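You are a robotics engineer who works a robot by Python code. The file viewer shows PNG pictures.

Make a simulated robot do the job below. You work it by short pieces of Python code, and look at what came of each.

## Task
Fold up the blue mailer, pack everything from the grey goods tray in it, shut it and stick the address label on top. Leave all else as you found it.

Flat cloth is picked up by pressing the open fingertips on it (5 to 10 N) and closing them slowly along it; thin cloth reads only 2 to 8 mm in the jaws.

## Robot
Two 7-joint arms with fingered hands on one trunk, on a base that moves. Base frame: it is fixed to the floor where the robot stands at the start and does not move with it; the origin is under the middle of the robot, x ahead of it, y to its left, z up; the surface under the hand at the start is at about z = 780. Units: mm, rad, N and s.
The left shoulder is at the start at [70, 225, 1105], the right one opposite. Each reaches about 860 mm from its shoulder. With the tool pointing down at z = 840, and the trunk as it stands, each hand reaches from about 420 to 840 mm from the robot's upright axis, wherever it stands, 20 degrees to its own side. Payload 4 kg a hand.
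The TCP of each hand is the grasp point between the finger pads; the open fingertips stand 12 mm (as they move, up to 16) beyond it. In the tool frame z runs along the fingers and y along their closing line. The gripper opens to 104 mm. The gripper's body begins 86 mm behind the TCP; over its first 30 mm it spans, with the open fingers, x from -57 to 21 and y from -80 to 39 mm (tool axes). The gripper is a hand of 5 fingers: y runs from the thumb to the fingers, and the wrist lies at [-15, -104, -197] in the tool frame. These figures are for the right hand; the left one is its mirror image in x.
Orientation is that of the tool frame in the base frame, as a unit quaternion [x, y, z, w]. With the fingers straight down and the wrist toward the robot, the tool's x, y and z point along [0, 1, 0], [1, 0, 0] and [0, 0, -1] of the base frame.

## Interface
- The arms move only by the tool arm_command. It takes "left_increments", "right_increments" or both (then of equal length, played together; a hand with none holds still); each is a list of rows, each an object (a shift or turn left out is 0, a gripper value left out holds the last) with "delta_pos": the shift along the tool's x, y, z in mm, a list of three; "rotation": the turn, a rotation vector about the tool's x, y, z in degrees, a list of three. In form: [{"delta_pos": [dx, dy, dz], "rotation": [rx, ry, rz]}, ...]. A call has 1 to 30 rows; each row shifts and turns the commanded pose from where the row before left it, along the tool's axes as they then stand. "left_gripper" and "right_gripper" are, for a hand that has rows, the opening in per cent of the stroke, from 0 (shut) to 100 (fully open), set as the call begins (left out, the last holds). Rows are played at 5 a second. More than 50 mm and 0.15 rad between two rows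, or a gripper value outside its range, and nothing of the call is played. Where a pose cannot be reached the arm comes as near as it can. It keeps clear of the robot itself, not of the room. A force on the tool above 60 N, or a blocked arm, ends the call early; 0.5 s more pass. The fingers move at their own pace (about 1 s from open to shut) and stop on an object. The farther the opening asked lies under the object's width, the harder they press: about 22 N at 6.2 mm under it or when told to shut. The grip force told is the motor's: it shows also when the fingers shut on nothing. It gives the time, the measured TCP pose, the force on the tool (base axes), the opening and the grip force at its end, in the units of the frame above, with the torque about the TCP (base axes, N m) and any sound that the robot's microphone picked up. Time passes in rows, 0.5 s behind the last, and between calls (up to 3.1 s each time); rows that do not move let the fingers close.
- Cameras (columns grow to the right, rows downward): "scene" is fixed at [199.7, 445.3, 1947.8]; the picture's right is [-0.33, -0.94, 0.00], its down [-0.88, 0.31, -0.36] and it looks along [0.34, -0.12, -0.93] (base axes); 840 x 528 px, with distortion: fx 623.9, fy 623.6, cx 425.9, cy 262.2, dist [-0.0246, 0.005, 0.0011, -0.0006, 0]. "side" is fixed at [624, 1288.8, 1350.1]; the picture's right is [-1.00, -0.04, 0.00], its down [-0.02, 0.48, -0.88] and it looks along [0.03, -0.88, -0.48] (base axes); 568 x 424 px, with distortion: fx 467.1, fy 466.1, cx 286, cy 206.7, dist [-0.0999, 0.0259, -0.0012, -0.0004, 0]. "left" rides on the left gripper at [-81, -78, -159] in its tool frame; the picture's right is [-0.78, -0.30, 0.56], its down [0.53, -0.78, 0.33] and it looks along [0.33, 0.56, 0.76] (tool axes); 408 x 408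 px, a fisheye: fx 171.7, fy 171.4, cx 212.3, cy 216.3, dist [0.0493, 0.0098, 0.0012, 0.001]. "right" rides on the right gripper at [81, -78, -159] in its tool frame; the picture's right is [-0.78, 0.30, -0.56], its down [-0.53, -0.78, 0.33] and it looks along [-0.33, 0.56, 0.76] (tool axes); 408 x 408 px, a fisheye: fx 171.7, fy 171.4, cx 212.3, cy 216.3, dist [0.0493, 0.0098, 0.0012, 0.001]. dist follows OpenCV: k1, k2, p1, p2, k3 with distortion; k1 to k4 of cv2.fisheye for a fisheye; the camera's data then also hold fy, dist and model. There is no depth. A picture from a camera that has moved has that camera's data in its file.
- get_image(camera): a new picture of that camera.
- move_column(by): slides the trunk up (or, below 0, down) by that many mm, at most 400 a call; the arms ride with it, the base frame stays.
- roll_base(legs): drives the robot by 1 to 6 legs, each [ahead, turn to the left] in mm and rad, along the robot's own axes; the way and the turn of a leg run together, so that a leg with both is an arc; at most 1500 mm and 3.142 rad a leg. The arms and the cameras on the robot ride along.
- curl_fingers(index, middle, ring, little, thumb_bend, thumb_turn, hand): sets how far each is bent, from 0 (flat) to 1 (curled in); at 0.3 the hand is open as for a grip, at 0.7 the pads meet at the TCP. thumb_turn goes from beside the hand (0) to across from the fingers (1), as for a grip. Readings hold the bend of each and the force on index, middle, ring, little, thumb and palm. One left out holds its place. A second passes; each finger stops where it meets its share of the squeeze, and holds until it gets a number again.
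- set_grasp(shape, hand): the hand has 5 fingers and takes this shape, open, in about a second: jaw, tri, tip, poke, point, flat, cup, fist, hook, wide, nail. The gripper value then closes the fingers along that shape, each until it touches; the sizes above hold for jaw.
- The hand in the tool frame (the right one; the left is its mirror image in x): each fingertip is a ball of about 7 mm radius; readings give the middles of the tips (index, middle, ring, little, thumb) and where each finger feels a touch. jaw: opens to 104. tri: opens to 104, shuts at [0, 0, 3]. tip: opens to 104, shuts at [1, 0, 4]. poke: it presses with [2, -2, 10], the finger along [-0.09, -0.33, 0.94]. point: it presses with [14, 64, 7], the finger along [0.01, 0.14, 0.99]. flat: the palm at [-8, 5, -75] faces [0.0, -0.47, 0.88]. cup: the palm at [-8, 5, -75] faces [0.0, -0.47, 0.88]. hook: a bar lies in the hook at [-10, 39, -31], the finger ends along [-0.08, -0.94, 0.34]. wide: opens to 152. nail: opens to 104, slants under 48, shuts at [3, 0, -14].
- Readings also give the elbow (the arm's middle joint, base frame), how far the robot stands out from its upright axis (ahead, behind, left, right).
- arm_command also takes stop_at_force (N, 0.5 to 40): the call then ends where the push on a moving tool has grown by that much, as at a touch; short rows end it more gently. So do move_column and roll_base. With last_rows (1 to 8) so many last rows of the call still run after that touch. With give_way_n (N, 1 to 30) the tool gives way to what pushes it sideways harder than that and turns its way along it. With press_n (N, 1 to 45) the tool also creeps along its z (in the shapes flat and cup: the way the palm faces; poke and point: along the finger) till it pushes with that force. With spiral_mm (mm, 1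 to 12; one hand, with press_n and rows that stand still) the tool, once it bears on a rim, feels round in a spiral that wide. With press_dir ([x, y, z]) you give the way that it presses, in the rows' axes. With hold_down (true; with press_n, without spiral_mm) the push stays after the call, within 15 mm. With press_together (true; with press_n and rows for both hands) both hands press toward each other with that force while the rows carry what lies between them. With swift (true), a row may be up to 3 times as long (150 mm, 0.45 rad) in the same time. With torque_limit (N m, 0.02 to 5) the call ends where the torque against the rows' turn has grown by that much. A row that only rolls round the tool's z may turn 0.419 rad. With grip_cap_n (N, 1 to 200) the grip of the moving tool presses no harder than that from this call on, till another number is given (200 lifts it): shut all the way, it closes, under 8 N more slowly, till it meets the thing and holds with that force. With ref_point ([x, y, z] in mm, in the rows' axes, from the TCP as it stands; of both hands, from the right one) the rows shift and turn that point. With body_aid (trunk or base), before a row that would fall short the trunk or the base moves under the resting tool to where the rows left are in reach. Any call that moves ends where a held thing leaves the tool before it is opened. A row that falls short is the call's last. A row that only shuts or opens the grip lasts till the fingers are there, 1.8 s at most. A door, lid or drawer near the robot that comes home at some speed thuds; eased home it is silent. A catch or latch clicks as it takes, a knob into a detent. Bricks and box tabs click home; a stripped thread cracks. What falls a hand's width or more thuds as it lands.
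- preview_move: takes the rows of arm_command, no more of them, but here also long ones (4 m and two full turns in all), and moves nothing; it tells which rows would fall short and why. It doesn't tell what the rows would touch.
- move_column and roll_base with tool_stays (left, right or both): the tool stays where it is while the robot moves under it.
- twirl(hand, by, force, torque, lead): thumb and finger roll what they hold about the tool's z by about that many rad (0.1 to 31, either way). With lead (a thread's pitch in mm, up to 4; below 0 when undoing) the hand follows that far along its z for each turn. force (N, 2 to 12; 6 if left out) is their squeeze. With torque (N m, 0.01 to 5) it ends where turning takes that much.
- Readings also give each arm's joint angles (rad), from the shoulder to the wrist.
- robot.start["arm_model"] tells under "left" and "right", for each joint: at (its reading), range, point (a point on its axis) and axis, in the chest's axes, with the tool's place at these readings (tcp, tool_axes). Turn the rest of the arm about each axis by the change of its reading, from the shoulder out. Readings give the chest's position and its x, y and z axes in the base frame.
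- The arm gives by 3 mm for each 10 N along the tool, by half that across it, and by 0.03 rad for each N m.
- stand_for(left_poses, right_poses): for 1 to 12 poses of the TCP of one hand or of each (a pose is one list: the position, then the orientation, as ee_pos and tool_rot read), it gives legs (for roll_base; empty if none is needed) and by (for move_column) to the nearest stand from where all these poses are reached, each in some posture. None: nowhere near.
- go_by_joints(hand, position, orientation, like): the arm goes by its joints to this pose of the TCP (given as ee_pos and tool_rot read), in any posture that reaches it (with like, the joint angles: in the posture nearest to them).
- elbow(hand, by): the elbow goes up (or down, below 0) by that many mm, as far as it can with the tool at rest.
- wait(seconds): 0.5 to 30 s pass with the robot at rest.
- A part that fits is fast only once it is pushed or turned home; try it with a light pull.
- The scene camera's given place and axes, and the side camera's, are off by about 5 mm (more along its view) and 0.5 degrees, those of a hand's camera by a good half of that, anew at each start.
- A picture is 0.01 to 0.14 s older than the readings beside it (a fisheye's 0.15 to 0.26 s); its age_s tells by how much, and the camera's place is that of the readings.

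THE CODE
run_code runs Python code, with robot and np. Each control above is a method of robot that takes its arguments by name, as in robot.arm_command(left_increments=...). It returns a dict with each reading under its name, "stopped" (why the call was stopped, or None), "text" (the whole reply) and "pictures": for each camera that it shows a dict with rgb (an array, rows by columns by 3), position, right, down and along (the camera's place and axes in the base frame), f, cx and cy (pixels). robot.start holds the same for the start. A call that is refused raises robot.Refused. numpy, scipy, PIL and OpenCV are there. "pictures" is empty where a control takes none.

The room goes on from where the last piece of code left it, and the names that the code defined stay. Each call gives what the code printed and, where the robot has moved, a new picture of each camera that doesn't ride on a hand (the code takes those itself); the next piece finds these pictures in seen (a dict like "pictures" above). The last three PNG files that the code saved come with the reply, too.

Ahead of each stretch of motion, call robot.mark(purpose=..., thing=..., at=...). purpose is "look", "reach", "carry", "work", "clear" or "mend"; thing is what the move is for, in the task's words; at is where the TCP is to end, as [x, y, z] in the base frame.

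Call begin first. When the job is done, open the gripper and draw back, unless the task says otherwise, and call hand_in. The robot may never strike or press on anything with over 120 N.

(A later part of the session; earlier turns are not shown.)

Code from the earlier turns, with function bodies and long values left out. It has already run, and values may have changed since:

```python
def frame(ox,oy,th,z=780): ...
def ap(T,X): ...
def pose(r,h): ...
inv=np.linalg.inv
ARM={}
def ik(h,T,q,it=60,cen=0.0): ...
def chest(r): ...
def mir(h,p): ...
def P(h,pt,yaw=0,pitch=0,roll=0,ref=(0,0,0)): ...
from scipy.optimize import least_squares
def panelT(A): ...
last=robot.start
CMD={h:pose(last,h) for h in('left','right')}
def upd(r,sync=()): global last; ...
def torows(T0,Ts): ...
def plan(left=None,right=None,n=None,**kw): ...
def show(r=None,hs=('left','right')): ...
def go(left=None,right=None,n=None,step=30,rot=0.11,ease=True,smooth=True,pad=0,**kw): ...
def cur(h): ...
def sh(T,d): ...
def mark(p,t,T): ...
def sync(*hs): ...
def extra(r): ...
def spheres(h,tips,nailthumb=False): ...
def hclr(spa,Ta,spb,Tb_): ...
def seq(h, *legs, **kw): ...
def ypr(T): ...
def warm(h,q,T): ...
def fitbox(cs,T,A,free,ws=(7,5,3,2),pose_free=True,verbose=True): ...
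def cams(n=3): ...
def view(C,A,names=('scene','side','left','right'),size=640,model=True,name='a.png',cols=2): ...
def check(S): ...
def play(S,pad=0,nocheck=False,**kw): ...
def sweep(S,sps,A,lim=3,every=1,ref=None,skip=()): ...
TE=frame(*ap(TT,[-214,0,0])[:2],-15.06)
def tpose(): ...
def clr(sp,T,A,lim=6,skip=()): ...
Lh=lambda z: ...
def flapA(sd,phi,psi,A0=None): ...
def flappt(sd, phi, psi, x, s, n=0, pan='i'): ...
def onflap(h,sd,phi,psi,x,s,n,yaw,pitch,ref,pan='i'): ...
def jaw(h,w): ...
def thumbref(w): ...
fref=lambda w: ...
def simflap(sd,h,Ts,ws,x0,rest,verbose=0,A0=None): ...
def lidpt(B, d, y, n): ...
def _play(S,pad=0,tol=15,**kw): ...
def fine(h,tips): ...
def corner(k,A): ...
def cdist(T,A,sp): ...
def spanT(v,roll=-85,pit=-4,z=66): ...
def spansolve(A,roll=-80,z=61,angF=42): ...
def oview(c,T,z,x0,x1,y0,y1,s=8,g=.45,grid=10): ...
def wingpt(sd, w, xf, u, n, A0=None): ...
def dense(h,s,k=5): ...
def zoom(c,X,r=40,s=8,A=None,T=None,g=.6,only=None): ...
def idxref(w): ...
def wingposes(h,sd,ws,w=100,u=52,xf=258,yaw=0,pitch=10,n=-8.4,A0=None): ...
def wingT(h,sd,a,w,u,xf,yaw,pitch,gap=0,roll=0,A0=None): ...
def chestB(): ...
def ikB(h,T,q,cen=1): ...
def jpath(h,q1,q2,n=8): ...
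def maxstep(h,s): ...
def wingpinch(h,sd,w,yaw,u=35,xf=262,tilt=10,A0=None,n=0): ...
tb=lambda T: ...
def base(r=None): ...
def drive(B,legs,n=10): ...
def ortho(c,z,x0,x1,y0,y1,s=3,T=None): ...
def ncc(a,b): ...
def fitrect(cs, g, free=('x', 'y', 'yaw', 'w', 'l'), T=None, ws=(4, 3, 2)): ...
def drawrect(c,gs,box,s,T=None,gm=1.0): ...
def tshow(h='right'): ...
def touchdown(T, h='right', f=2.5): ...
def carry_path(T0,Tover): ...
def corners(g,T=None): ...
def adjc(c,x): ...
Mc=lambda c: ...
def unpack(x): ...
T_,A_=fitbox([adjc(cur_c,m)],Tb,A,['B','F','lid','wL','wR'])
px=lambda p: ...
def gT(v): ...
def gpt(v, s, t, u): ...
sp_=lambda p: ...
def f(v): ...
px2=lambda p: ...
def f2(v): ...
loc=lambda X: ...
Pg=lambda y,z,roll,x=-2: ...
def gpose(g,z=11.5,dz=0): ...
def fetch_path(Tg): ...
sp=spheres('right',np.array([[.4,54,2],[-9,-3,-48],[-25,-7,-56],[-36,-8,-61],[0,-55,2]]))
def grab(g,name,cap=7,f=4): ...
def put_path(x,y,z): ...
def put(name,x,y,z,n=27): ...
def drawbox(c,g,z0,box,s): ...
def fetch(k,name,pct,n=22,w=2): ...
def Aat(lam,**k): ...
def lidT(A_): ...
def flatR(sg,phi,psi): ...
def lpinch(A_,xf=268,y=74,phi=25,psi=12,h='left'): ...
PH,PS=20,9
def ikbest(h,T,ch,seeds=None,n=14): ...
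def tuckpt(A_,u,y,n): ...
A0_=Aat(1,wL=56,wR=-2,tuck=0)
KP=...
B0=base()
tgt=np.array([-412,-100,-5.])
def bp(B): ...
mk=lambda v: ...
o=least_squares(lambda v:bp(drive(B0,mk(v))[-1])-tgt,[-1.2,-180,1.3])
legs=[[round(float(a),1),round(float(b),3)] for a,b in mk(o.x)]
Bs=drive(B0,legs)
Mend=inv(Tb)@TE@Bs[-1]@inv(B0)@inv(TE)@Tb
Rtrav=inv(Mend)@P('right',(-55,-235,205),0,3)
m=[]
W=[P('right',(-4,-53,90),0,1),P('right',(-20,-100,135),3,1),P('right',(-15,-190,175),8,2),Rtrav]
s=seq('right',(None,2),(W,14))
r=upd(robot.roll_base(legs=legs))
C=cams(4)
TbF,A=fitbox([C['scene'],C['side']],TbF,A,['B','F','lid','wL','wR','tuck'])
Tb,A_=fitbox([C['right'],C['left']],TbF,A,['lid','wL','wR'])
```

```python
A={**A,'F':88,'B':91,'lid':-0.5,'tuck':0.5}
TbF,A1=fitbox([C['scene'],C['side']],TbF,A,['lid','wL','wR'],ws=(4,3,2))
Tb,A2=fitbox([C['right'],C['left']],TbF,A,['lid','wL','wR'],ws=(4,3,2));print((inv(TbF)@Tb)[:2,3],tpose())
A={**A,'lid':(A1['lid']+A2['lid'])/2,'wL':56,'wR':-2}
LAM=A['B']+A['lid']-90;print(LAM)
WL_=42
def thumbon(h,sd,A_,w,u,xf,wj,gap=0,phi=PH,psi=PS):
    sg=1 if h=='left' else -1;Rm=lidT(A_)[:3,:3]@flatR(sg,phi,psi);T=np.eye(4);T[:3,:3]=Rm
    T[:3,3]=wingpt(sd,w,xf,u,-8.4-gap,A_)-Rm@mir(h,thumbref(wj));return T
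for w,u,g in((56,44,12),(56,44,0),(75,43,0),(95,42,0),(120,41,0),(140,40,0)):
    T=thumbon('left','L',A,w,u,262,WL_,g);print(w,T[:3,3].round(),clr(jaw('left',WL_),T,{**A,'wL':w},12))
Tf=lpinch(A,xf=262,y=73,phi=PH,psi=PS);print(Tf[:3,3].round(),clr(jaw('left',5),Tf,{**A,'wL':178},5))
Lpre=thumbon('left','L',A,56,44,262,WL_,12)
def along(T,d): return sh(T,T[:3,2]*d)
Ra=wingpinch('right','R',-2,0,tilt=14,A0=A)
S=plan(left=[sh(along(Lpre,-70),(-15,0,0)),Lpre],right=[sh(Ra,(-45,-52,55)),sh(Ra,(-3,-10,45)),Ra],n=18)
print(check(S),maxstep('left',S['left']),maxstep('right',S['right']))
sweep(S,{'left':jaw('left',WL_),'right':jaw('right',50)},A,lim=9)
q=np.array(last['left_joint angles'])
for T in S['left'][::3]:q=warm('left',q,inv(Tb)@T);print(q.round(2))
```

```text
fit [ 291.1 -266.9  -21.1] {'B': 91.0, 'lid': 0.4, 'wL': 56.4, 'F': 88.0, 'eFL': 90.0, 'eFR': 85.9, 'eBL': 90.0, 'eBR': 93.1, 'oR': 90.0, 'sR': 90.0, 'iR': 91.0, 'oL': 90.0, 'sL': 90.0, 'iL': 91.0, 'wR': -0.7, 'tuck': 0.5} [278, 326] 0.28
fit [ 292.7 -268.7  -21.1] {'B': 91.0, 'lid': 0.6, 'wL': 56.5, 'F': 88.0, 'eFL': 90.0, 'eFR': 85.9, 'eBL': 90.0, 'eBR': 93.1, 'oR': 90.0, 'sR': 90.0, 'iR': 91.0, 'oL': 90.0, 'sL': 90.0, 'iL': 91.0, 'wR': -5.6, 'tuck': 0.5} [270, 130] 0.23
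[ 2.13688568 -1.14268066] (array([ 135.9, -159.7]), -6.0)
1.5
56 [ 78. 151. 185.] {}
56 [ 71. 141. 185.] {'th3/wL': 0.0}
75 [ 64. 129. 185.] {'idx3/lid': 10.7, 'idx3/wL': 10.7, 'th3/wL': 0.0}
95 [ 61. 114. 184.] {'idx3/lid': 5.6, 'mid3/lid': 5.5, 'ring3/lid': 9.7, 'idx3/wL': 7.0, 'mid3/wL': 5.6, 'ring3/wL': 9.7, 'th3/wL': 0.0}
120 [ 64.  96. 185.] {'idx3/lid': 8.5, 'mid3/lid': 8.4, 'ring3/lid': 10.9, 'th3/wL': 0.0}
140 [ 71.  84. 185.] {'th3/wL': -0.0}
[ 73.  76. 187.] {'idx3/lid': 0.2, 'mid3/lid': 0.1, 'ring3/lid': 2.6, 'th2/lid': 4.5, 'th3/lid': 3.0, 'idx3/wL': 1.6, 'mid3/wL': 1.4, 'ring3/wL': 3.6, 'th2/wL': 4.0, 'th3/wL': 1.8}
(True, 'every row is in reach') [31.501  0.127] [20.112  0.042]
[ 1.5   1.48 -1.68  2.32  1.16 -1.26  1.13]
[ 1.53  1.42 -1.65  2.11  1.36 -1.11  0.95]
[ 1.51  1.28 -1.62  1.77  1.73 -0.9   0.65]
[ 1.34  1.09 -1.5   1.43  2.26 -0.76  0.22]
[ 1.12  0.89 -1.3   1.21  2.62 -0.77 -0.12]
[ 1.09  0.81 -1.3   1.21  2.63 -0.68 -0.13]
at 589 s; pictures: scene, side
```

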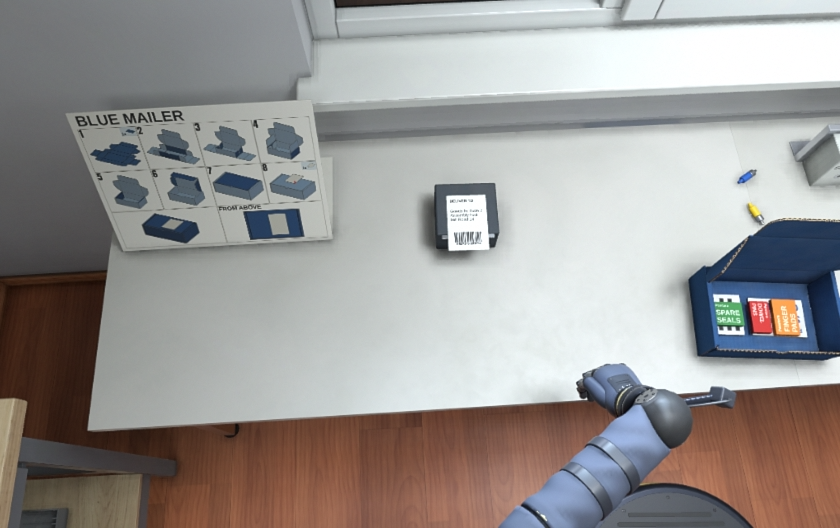

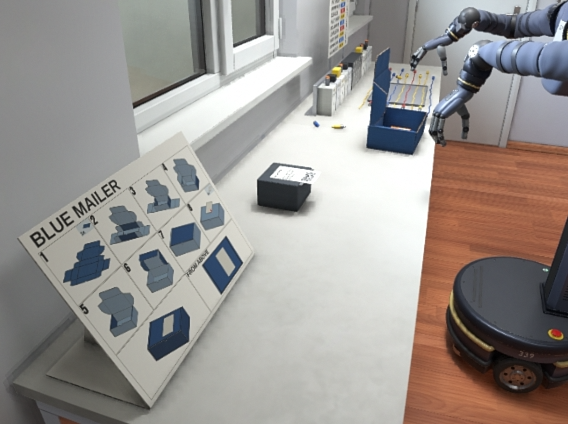

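```python
LF=[thumbon('left','L',A,w,u,262,WL_) for w,u in((56,44),(75,43),(95,42),(120,41))]
chain=[T for T in S['left'][2::3]]+[Tb@T for T in LF[1:]+[Tf]]+[Tb@lpinch(Aat(l),xf=262,y=73,phi=PH,psi=PS) for l in range(8,70,6)]
print(len(chain),robot.preview_move(left_increments=torows(CMD['left'],chain))['text'][:500])
q=np.array(last['left_joint angles'])
for T in chain:
    q=warm('left',q,inv(Tb)@T);qq=ikB('left',inv(Tb)@T,q)[0];print(q.round(2),qq.round(2))
```

```text
21 every row is in reach
left fingertips at the last pose, as now bent (base frame): [[300.0, -202.0, 925.0], [316.0, -202.0, 919.0], [333.0, -199.0, 915.0], [348.0, -188.0, 915.0], [287.0, -186.0, 874.0]]
[ 1.52  1.45 -1.66  2.19  1.28 -1.17  1.02] [ 1.36  1.45 -1.48  2.19  1.27 -1.19  1.02]
[ 1.53  1.34 -1.63  1.89  1.58 -0.97  0.77] [ 1.37  1.34 -1.45  1.89  1.56 -1.01  0.77]
[ 1.41  1.15 -1.55  1.53  2.08 -0.79  0.36] [ 1.17  1.14 -1.23  1.53  1.94 -0.88  0.42]
[ 1.18  0.95 -1.36  1.27  2.53 -0.76 -0.03] [ 0.81  0.8  -0.66  1.27  1.98 -0.99  0.22]
[ 1.09  0.83 -1.28  1.2   2.63 -0.72 -0.13] [ 0.75  0.63 -0.55  1.2   1.94 -0.98  0.17]
[ 1.07  0.77 -1.3   1.23  2.61 -0.63 -0.13] [ 0.74  0.59 -0.62  1.23  1.92 -0.89  0.18]
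[ 1.07  0.79 -1.33  1.33  2.59 -0.54 -0.09] [ 0.73  0.62 -0.69  1.33  1.92 -0.8   0.24]
[ 1.08  0.78 -1.35  1.36  2.58 -0.5  -0.07] [ 0.74  0.62 -0.73  1.36  1.92 -0.75  0.27]
[ 1.09  0.75 -1.37  1.36  2.56 -0.46 -0.05] [ 0.76  0.61 -0.78  1.36  1.91 -0.71  0.3 ]
[ 1.12  0.69 -1.39  1.33  2.55 -0.44 -0.02] [ 0.81  0.56 -0.83  1.33  1.89 -0.68  0.32]
[ 1.03  0.72 -1.3   1.4   2.55 -0.4  -0.16] [ 0.73  0.58 -0.77  1.4   1.89 -0.63  0.2 ]
[ 0.93  0.73 -1.2   1.45  2.55 -0.37 -0.3 ] [ 0.64  0.57 -0.7   1.45  1.89 -0.61  0.08]
[ 0.82  0.73 -1.09  1.49  2.54 -0.36 -0.45] [ 0.56  0.54 -0.61  1.49  1.88 -0.61 -0.06]
[ 0.71  0.71 -0.98  1.52  2.54 -0.38 -0.6 ] [ 0.47  0.49 -0.51  1.52  1.88 -0.63 -0.21]
[ 0.6   0.68 -0.86  1.54  2.54 -0.41 -0.76] [ 0.38  0.43 -0.4   1.54  1.88 -0.68 -0.38]
[ 0.5   0.64 -0.76  1.54  2.54 -0.46 -0.91] [ 0.31  0.35 -0.3   1.54  1.89 -0.74 -0.54]
[ 0.42  0.59 -0.66  1.53  2.54 -0.53 -1.06] [ 0.26  0.28 -0.21  1.53  1.9  -0.82 -0.71]
[ 0.35  0.53 -0.58  1.5   2.54 -0.61 -1.21] [ 0.22  0.21 -0.14  1.5   1.92 -0.91 -0.88]
[ 0.31  0.48 -0.52  1.46  2.54 -0.7  -1.35] [ 0.2   0.15 -0.07  1.46  1.94 -0.99 -1.05]
[ 0.27  0.43 -0.47  1.41  2.55 -0.8  -1.49] [ 0.19  0.1  -0.02  1.41  1.97 -1.08 -1.21]
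[ 0.26  0.38 -0.43  1.35  2.55 -0.91 -1.63] [ 0.19  0.07  0.02  1.35  2.   -1.17 -1.37]
at 591 s; pictures: scene, side
```

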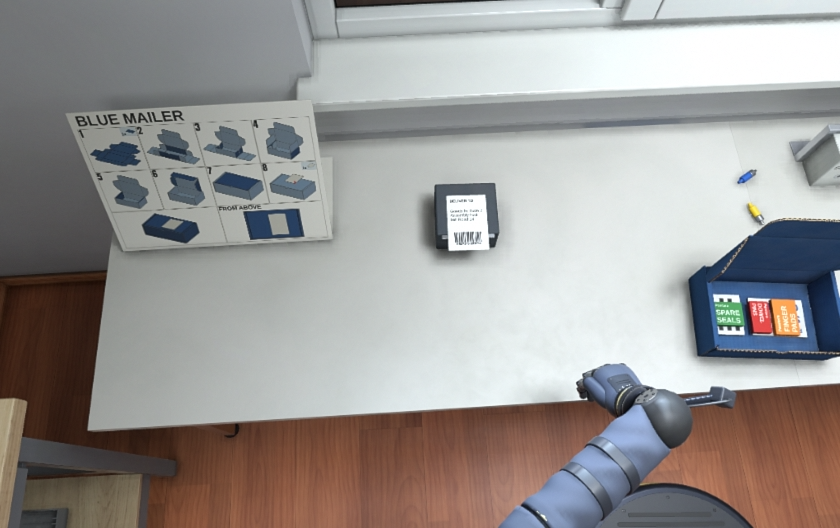

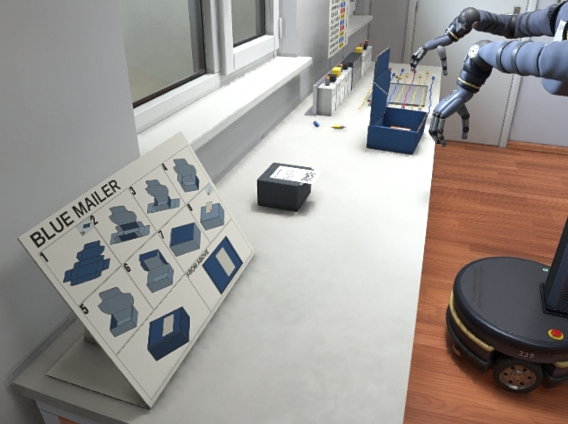

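```python
mark('reach','blue mailer: wings of the lid',Ra)
r=play(S,left_gripper=WL_/1.04,right_gripper=45/1.04);show()
C=cams(3);view(C,A,size=700)
print(clr(spheres('right',np.array(last['right_fingertips'])),inv(Tb)@pose(last,'right'),A,30))
T_,A_=fitbox([C['right'],C['left']],Tb,A,['lid','wL','wR'],ws=(4,3,2));print((inv(Tb)@T_)[:2,3])
```

```text
left t 596.2 tcp [ 78.5 149.2 182.7] F [-0.6 -0.4 -0.7] w 40.0 ff [0.1, 0.0, 0.0, 0.0, 0.0, 0.0] err [2.777e+00 2.000e-03]
   idx [104.5 139.1 186.1] mid [106.  145.5 171. ] thumb [ 48.9 151.5 181.5] q [ 0.99  0.75 -1.15  1.24  2.44 -0.66 -0.03]
right t 596.2 tcp [  76.5 -146.9  189.2] F [ 0.8 -0.4 -0.8] w 45.2 ff [0.1, 0.0, 0.1, 0.0, 0.0, 0.1] err [1.742e+00 1.000e-03]
   idx [ 106.4 -139.9  187.5] mid [ 105.8 -156.4  183.7] thumb [  46.8 -145.7  186.2] q [ 1.09  0.77 -1.04  1.72  0.87 -1.18  0.97]
Traceback (most recent call last):
  File "code216", line 4, in <module>
    print(clr(spheres('right',np.array(last['right_fingertips'])),inv(Tb)@pose(last,'right'),A,30))
              ~~~~~~~^^^^^^^^^^^^^^^^^^^^^^^^^^^^^^^^^^^^^^^^^^^^
  File "code21", line 15, in spheres
    p=chain(MCP[i],tips[i],LNK[i],1);cap(n+'1',p[0],p[1],9.5,8.5,6);cap(n+'2',p[1],p[2],8);cap(n+'3',p[2],p[3],7.5,7)
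TypeError: 'list' object is not callable
at 596 s; pictures: scene, side, a.png
```

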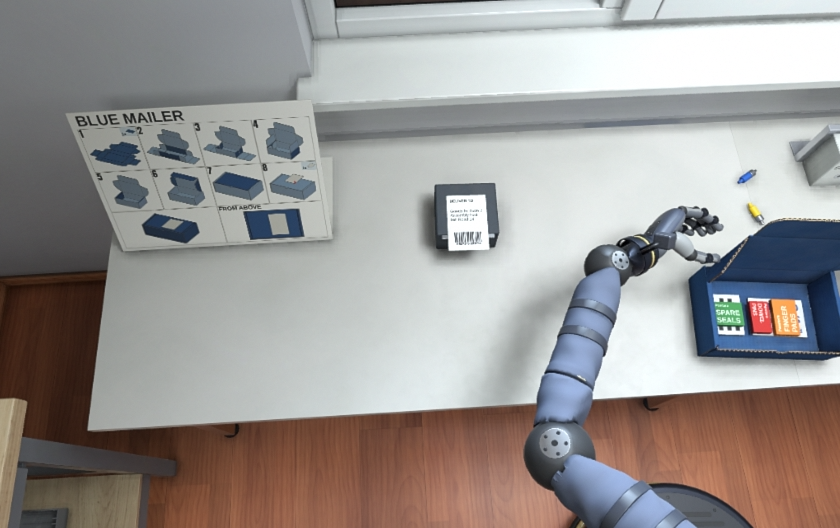

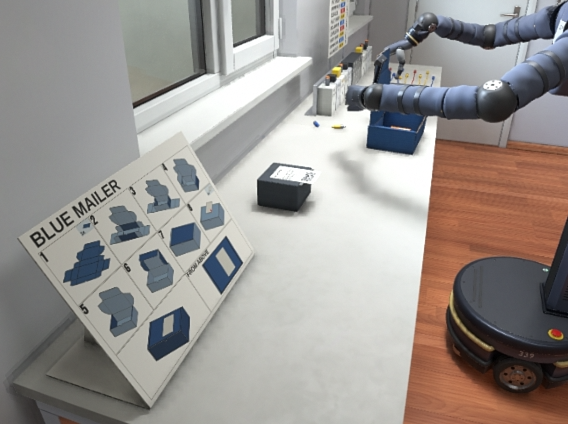

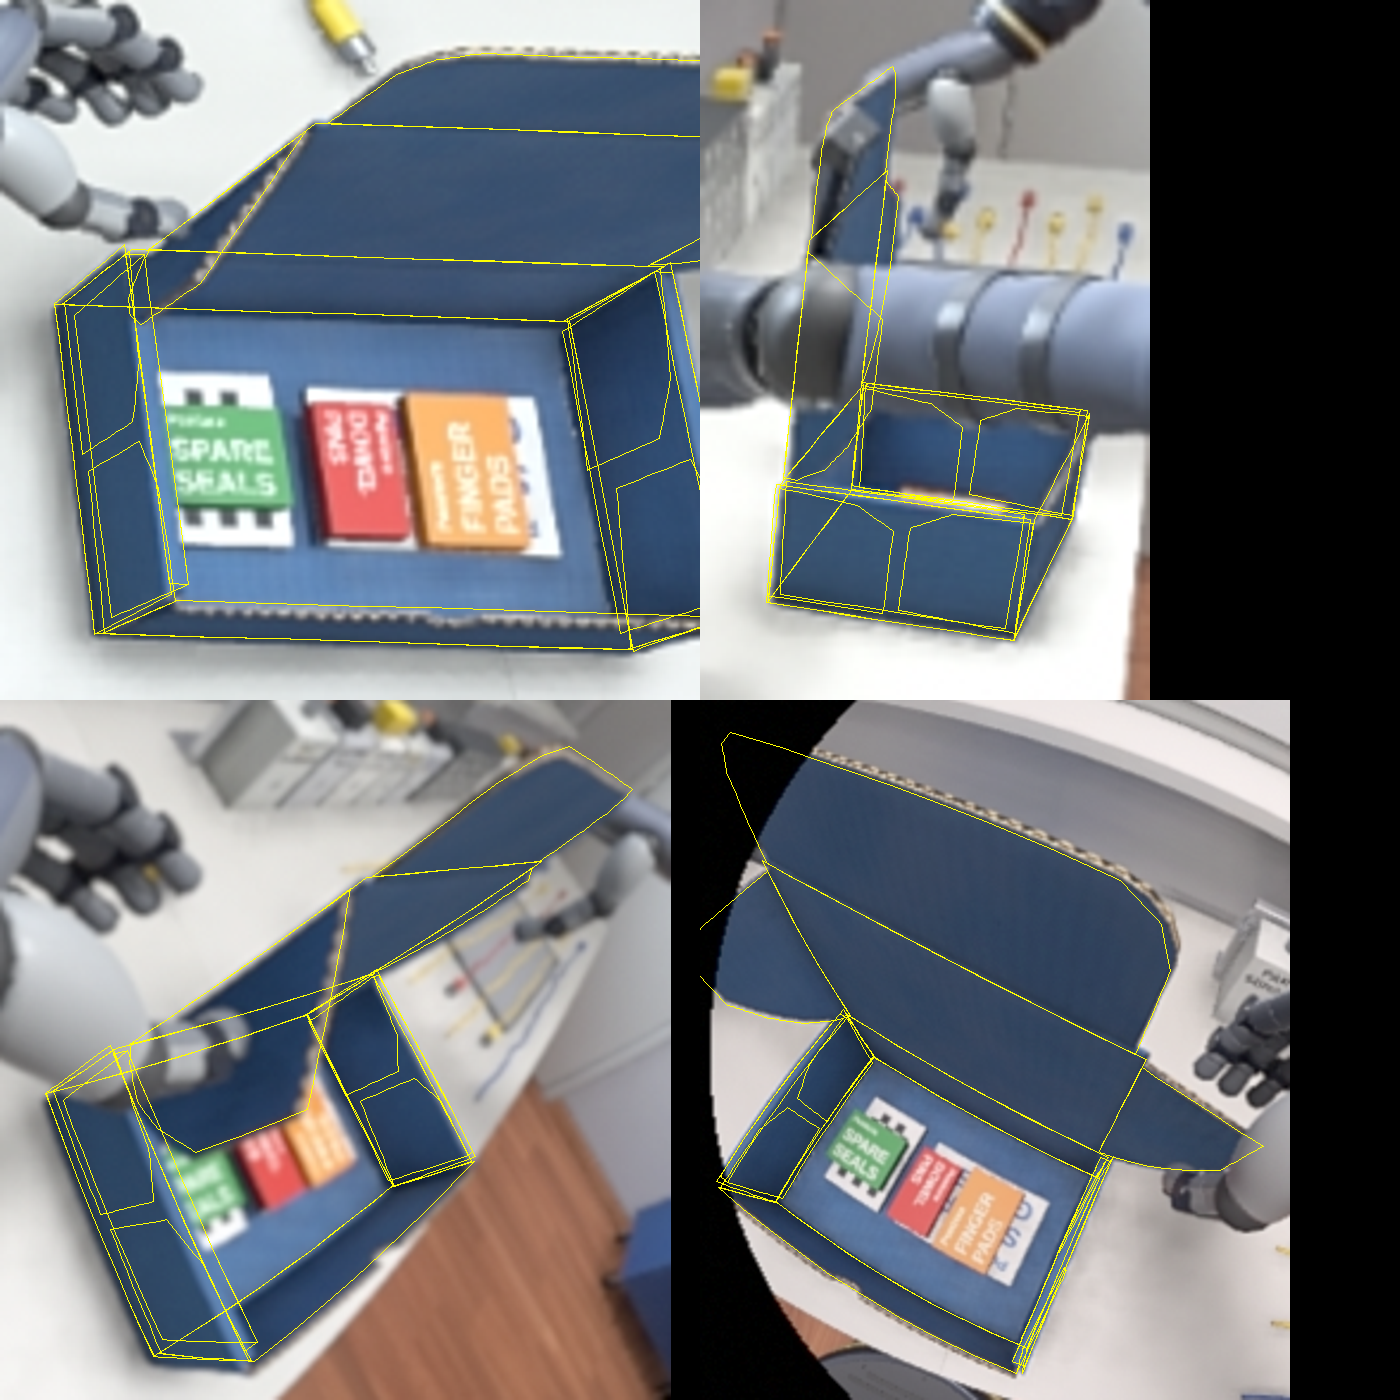

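```python
import linecache,ast
src=''.join(linecache.getlines(spheres.__code__.co_filename))
for nd in ast.parse(src).body:
    if isinstance(nd,ast.FunctionDef) and nd.name=='chain':
        seg=ast.get_source_segment(src,nd);print(seg);exec(seg)
print(clr(spheres('right',np.array(last['right_fingertips'])),inv(Tb)@pose(last,'right'),A,24))
T_,A_=fitbox([C['right'],C['left']],Tb,A,['lid','wL','wR'],ws=(4,3,2));print((inv(Tb)@T_)[:2,3])
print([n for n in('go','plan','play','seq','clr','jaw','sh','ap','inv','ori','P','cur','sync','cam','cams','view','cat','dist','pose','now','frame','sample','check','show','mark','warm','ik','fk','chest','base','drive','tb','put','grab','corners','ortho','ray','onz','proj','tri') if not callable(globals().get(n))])
```

```text
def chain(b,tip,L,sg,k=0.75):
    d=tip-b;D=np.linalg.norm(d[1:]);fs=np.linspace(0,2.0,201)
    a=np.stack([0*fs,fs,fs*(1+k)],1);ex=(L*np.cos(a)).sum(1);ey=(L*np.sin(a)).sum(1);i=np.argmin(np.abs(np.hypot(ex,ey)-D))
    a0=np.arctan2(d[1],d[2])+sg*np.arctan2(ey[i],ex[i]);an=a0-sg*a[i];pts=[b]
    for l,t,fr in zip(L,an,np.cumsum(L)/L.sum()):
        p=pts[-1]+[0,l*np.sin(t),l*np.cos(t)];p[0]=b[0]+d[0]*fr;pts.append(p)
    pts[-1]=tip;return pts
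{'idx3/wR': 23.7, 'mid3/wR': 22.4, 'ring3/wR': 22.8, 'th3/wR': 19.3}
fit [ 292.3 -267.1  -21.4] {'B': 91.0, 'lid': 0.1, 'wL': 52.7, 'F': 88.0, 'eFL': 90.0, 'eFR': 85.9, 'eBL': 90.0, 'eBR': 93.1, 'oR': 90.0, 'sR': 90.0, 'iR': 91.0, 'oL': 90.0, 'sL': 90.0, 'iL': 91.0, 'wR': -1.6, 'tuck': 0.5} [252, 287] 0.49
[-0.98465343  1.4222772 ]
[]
at 596 s; pictures: none, as the robot has not moved
```

```python
Tb=Tb@frame(-.7,.7,-.1,0)
r=go(right=[sh(cur('right'),(-1,0,0))],n=1,pad=5,right_gripper=0,grip_cap_n=14);show(hs=['right'])
LF=[thumbon('left','L',A,w,u,262,WL_) for w,u in((56,44),(75,43),(95,42),(122,41))]
mark('work','blue mailer: fold left wing of the lid in',LF[-1])
r=go(left=LF,n=10);show()
C=cams(2)
T_,A_=fitbox(list(C.values()),Tb,{**A,'wL':120},['lid','wL','wR'],ws=(7,5,3,2));print((inv(Tb)@T_)[:2,3])
Tk=Tb;Tb=T_;view(C,A_,size=700);Tb=Tk
```

```text
| left_mean force: [0.1, -0.02, 0.07]
  | right_mean force: [-0.17, -0.04, 0.2]
right t 597.8 tcp [  76.3 -148.2  188.5] F [ 0.5  0.6 -0.3] w 6.8 ff [0.1, 0.1, 0.2, 0.0, 0.1, 0.0] err [1.132e+00 1.000e-03]
   idx [  83.1 -141.4  185.9] mid [  83.4 -157.7  182.8] thumb [  62.1 -147.6  186. ] q [ 1.08  0.77 -1.04  1.72  0.87 -1.18  0.97]
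  | left_touch: [-, -, -, -, [-1.6, -25.3, 6.9]]
  | right_touch: [[3.9, -2.3, 3.7], [-12.0, -3.4, 3.6], [-26.7, -4.5, 0.2], -, [-1.4, -5.6, 3.3]]
left t 600.4 tcp [ 66.2  93.8 182.2] F [ 0.   3.5 -0.6] w 42.0 ff [0.0, 0.1, 0.1, 0.1, 2.4, 0.0] err [3.321e+00 3.000e-03]
   idx [ 92.2  83.7 185.5] mid [ 93.7  90.2 170.5] thumb [ 36.6  96.1 181. ] q [ 0.99  0.72 -1.21  1.36  2.35 -0.52  0.08]
right t 600.4 tcp [  76.3 -148.5  188.3] F [ 0.7 -1.8  0.7] w 0.0 ff [9.5, 3.7, 1.5, 0.0, 14.4, 0.1] err [1.083e+00 1.000e-03]
   idx [  79.6 -143.   185.2] mid [  78.4 -159.4  181.3] thumb [  65.1 -147.9  185.2] q [ 1.08  0.78 -1.04  1.72  0.87 -1.18  0.97]
fit [ 289.6 -269.   -20.4] {'B': 91.0, 'lid': 1.1, 'wL': 122.1, 'F': 88.0, 'eFL': 90.0, 'eFR': 85.9, 'eBL': 90.0, 'eBR': 93.1, 'oR': 90.0, 'sR': 90.0, 'iR': 91.0, 'oL': 90.0, 'sL': 90.0, 'iL': 91.0, 'wR': 1.0, 'tuck': 0.5} [242, 205, 240, 245] 0.3
[-2.13295647 -2.02757449]
at 600 s; pictures: scene, side, a.png
```

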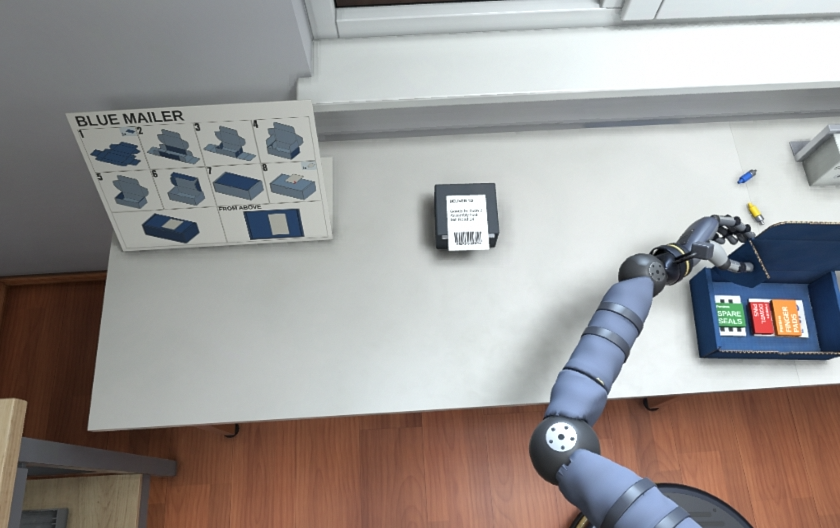

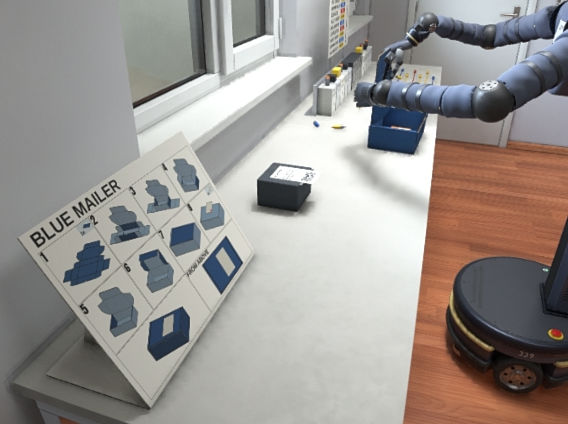

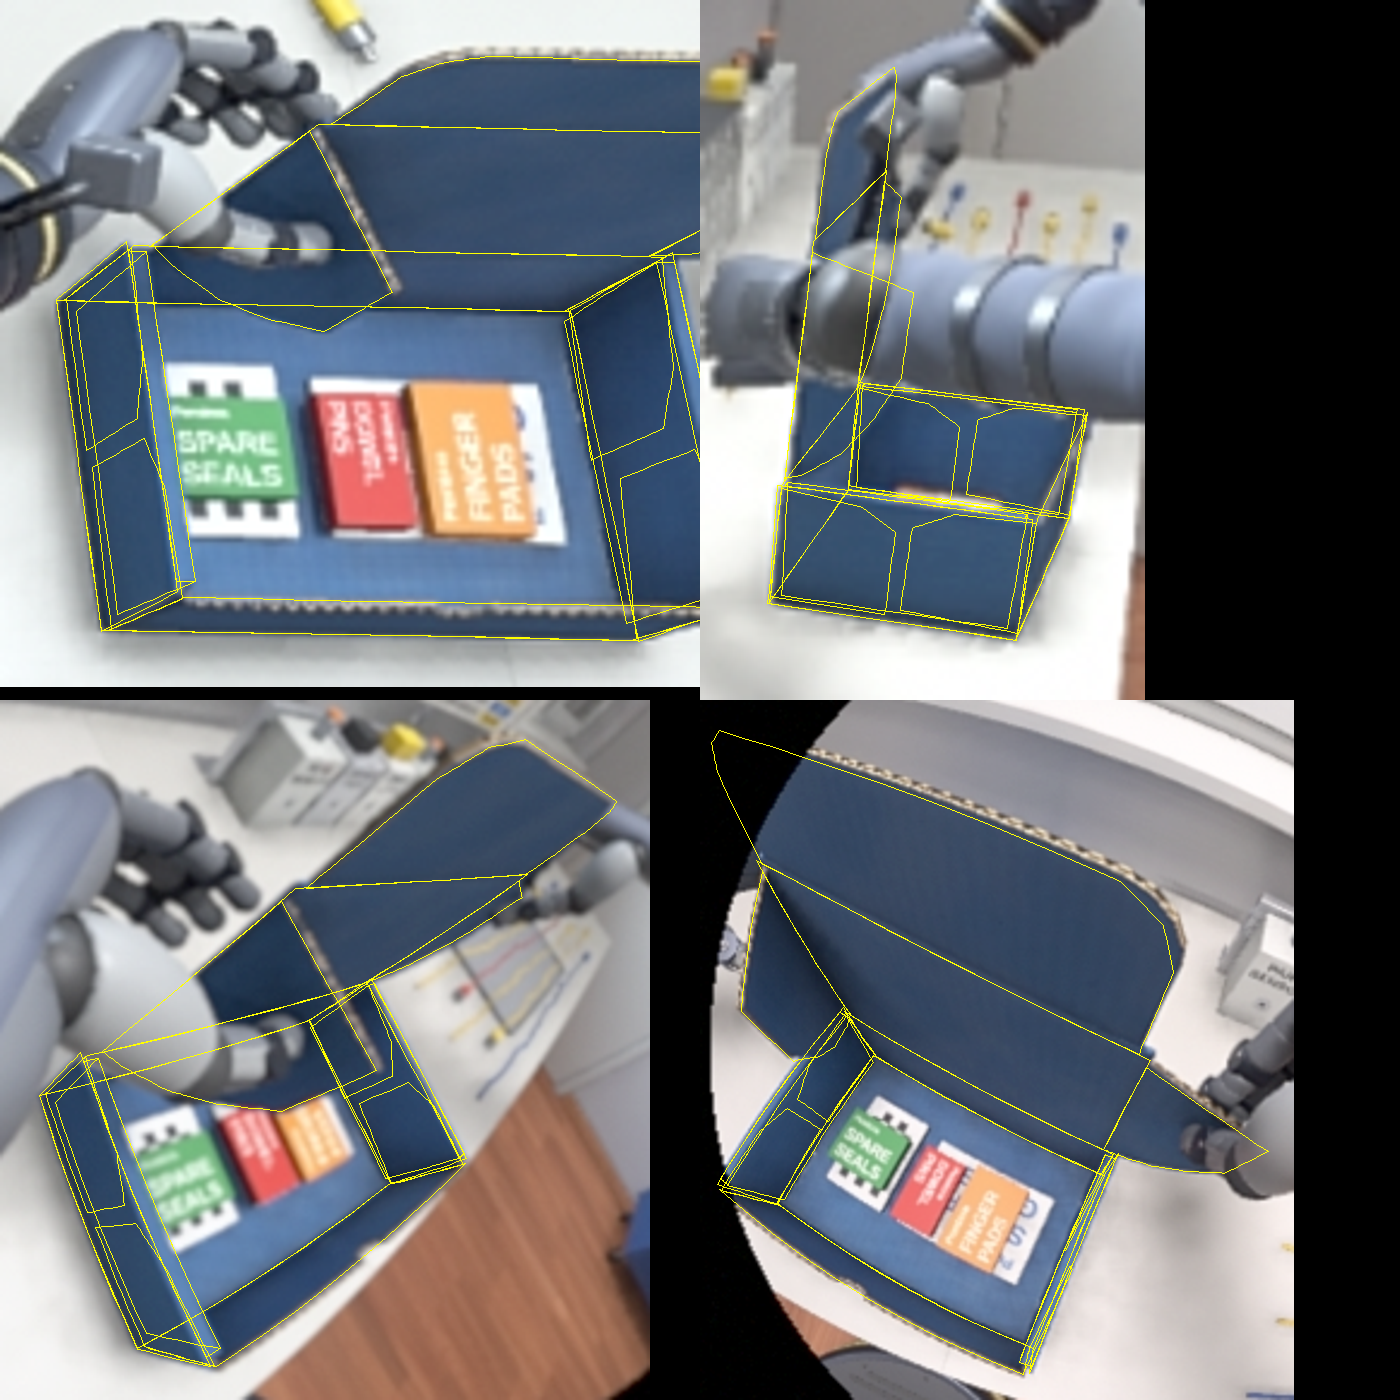

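```python
Tb=T_;A={**A,'lid':A_['lid'],'wR':A_['wR']}
Tf=sh(lpinch(A,xf=262,y=73,phi=PH,psi=PS),(1,0,0))
mark('work','blue mailer: pinch left wing against the lid',Tf)
r=go(left=[Tf],n=6,pad=3,left_gripper=0,grip_cap_n=14);show()
C=cams(2)
T_,A_=fitbox(list(C.values()),Tb,{**A,'wL':172},['lid','wL','wR'],ws=(7,5,3,2));print((inv(Tb)@T_)[:2,3])
Tk=Tb;Tb=T_;view(C,A_,size=700);Tb=Tk
```

```text
| left_mean force: [1.24, 0.57, 0.07]
  | left_touch: [[-4.8, -4.9, 4.4], [11.3, -5.1, 3.5], [27.0, -5.7, -0.2], -, [0.2, -12.1, 1.8]]
  | right_mean force: [-0.85, -0.55, 0.18]
  | right_touch: [[4.1, -3.2, 3.4], [-11.6, -1.9, 4.3], [-27.9, -2.5, -0.2], -, [-0.5, -5.8, 2.9]]
left t 602.7 tcp [ 74.9  74.2 185.7] F [ 2.  -1.8  1.1] w 3.4 ff [8.5, 2.3, 1.0, 0.0, 10.5, 0.0] err [2.798e+00 2.000e-03]
   idx [ 73.9  69.6 189.4] mid [ 74.2  74.5 173.9] thumb [ 55.5  74.7 185.1] q [ 1.02  0.68 -1.24  1.36  2.32 -0.46  0.13]
right t 602.7 tcp [  75.7 -145.7  187.6] F [-0.5  1.4 -0.5] w 0.0 ff [8.3, 4.0, 2.0, 0.0, 14.9, 0.0] err [2.511 0.004]
   idx [  79.  -140.2  184.5] mid [  77.5 -156.7  180.6] thumb [  64.4 -145.   184.5] q [ 1.08  0.77 -1.04  1.72  0.87 -1.18  0.97]
fit [ 286.2 -268.   -19.1] {'B': 91.0, 'lid': 1.4, 'wL': 174.7, 'F': 88.0, 'eFL': 90.0, 'eFR': 85.9, 'eBL': 90.0, 'eBR': 93.1, 'oR': 90.0, 'sR': 90.0, 'iR': 91.0, 'oL': 90.0, 'sL': 90.0, 'iL': 91.0, 'wR': 1.5, 'tuck': 0.5} [257, 224, 263, 242] 0.47
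[-3.49140608 -0.30514429]
at 603 s; pictures: scene, side, a.png
```

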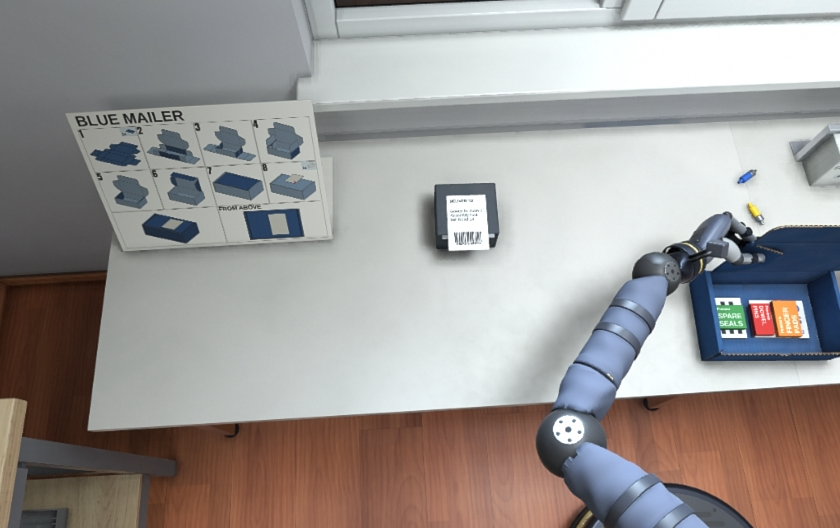

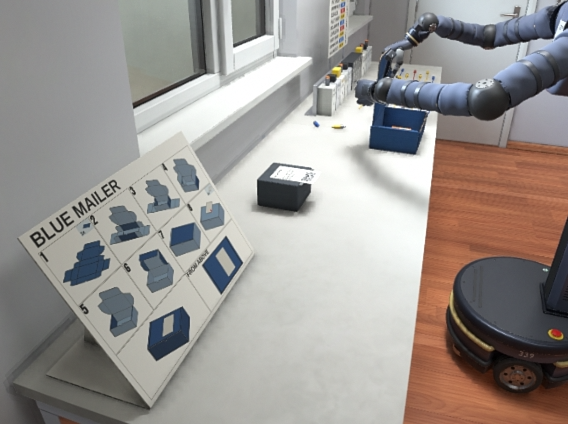

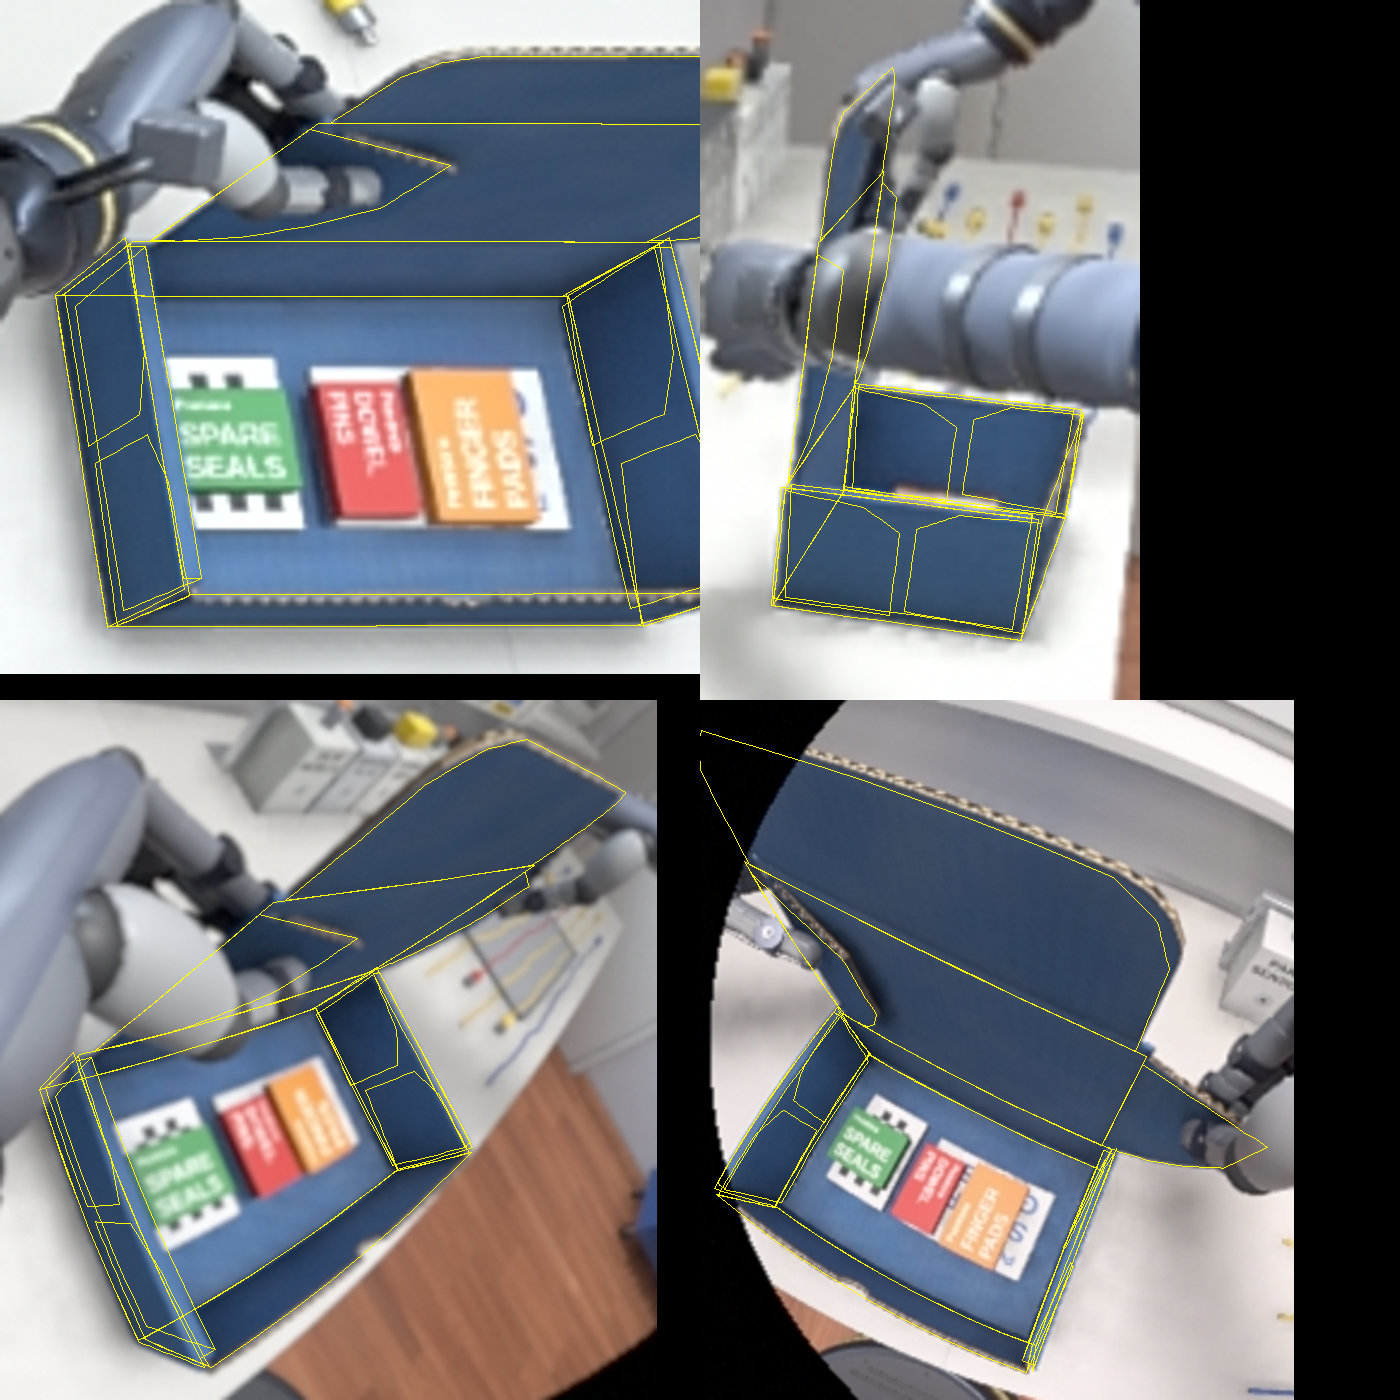

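```python
Tb=T_;A={**A,'lid':A_['lid'],'wR':1.5,'wL':176}
off=cur('right')[:3,3]-wingpinch('right','R',1.5,1.5,tilt=14)[:3,3];print(off.round(1))
WP=[sh(wingpinch('right','R',w,yaw,tilt=t),off*k) for w,yaw,t,k in((25,31,14,.8),(55,54,14,.6),(82,68,16,.5))]
S=plan(left=[sh(cur('left'),(0,0,-3))],right=WP,n=14);print(check(S),min(hclr(jaw('left',4),a,jaw('right',2),b)[0] for a,b in zip(S['left'],S['right'])))
mark('work','blue mailer: crease right wing of the lid',WP[-1])
r=play(S,pad=1,stop_at_force=12);show()
C=cams(2)
T_,A_=fitbox(list(C.values()),Tb,{**A,'wR':78},['lid','wR'],ws=(9,6,4,3,2));print((inv(Tb)@T_)[:2,3])
Tk=Tb;Tb=T_;view(C,A_,size=700);Tb=Tk
```

```text
[ 4.2 -0.9  0.1]
(True, 'every row is in reach') 167
  | left_touch: [[-5.3, -5.2, 3.8], [13.0, -6.6, 3.8], [26.9, -6.6, 1.7], -, [1.4, -14.2, 1.4]]
  | right_touch: [[8.2, -0.2, 4.5], [-11.2, -3.2, 3.7], [-27.0, -4.6, -1.2], -, [-0.2, -4.1, 2.6]]
left t 606.0 tcp [ 79.5  74.8 186.2] F [0.8 3.  5.8] w 1.2 ff [7.1, 6.0, 0.5, 0.0, 13.5, 0.0] err [2.478e+00 2.000e-03]
   idx [ 77.2  70.8 189.6] mid [ 78.4  77.2 174.5] thumb [ 60.2  75.  183.9] q [ 1.02  0.68 -1.23  1.36  2.32 -0.47  0.13]
right t 606.0 tcp [  35.  -120.5  187.8] F [ 0.6 -4.9  0.1] w 0.0 ff [13.3, 4.2, 0.4, 0.0, 13.0, 0.0] err [3.247 0.009]
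   idx [  44.7 -121.   186.1] mid [  26.  -126.1  180. ] thumb [  33.1 -111.6  185.1] q [ 1.19  0.46 -1.26  1.77  0.54 -2.02  2.29]
fit [ 286.8 -266.2  -19.1] {'B': 91.0, 'lid': 1.3, 'wL': 176.0, 'F': 88.0, 'eFL': 90.0, 'eFR': 85.9, 'eBL': 90.0, 'eBR': 93.1, 'oR': 90.0, 'sR': 90.0, 'iR': 91.0, 'oL': 90.0, 'sL': 90.0, 'iL': 91.0, 'wR': 72.7, 'tuck': 0.5} [253, 223, 267, 202] 0.4
[-0.06923347  1.9091709 ]
at 606 s; pictures: scene, side, a.png
```

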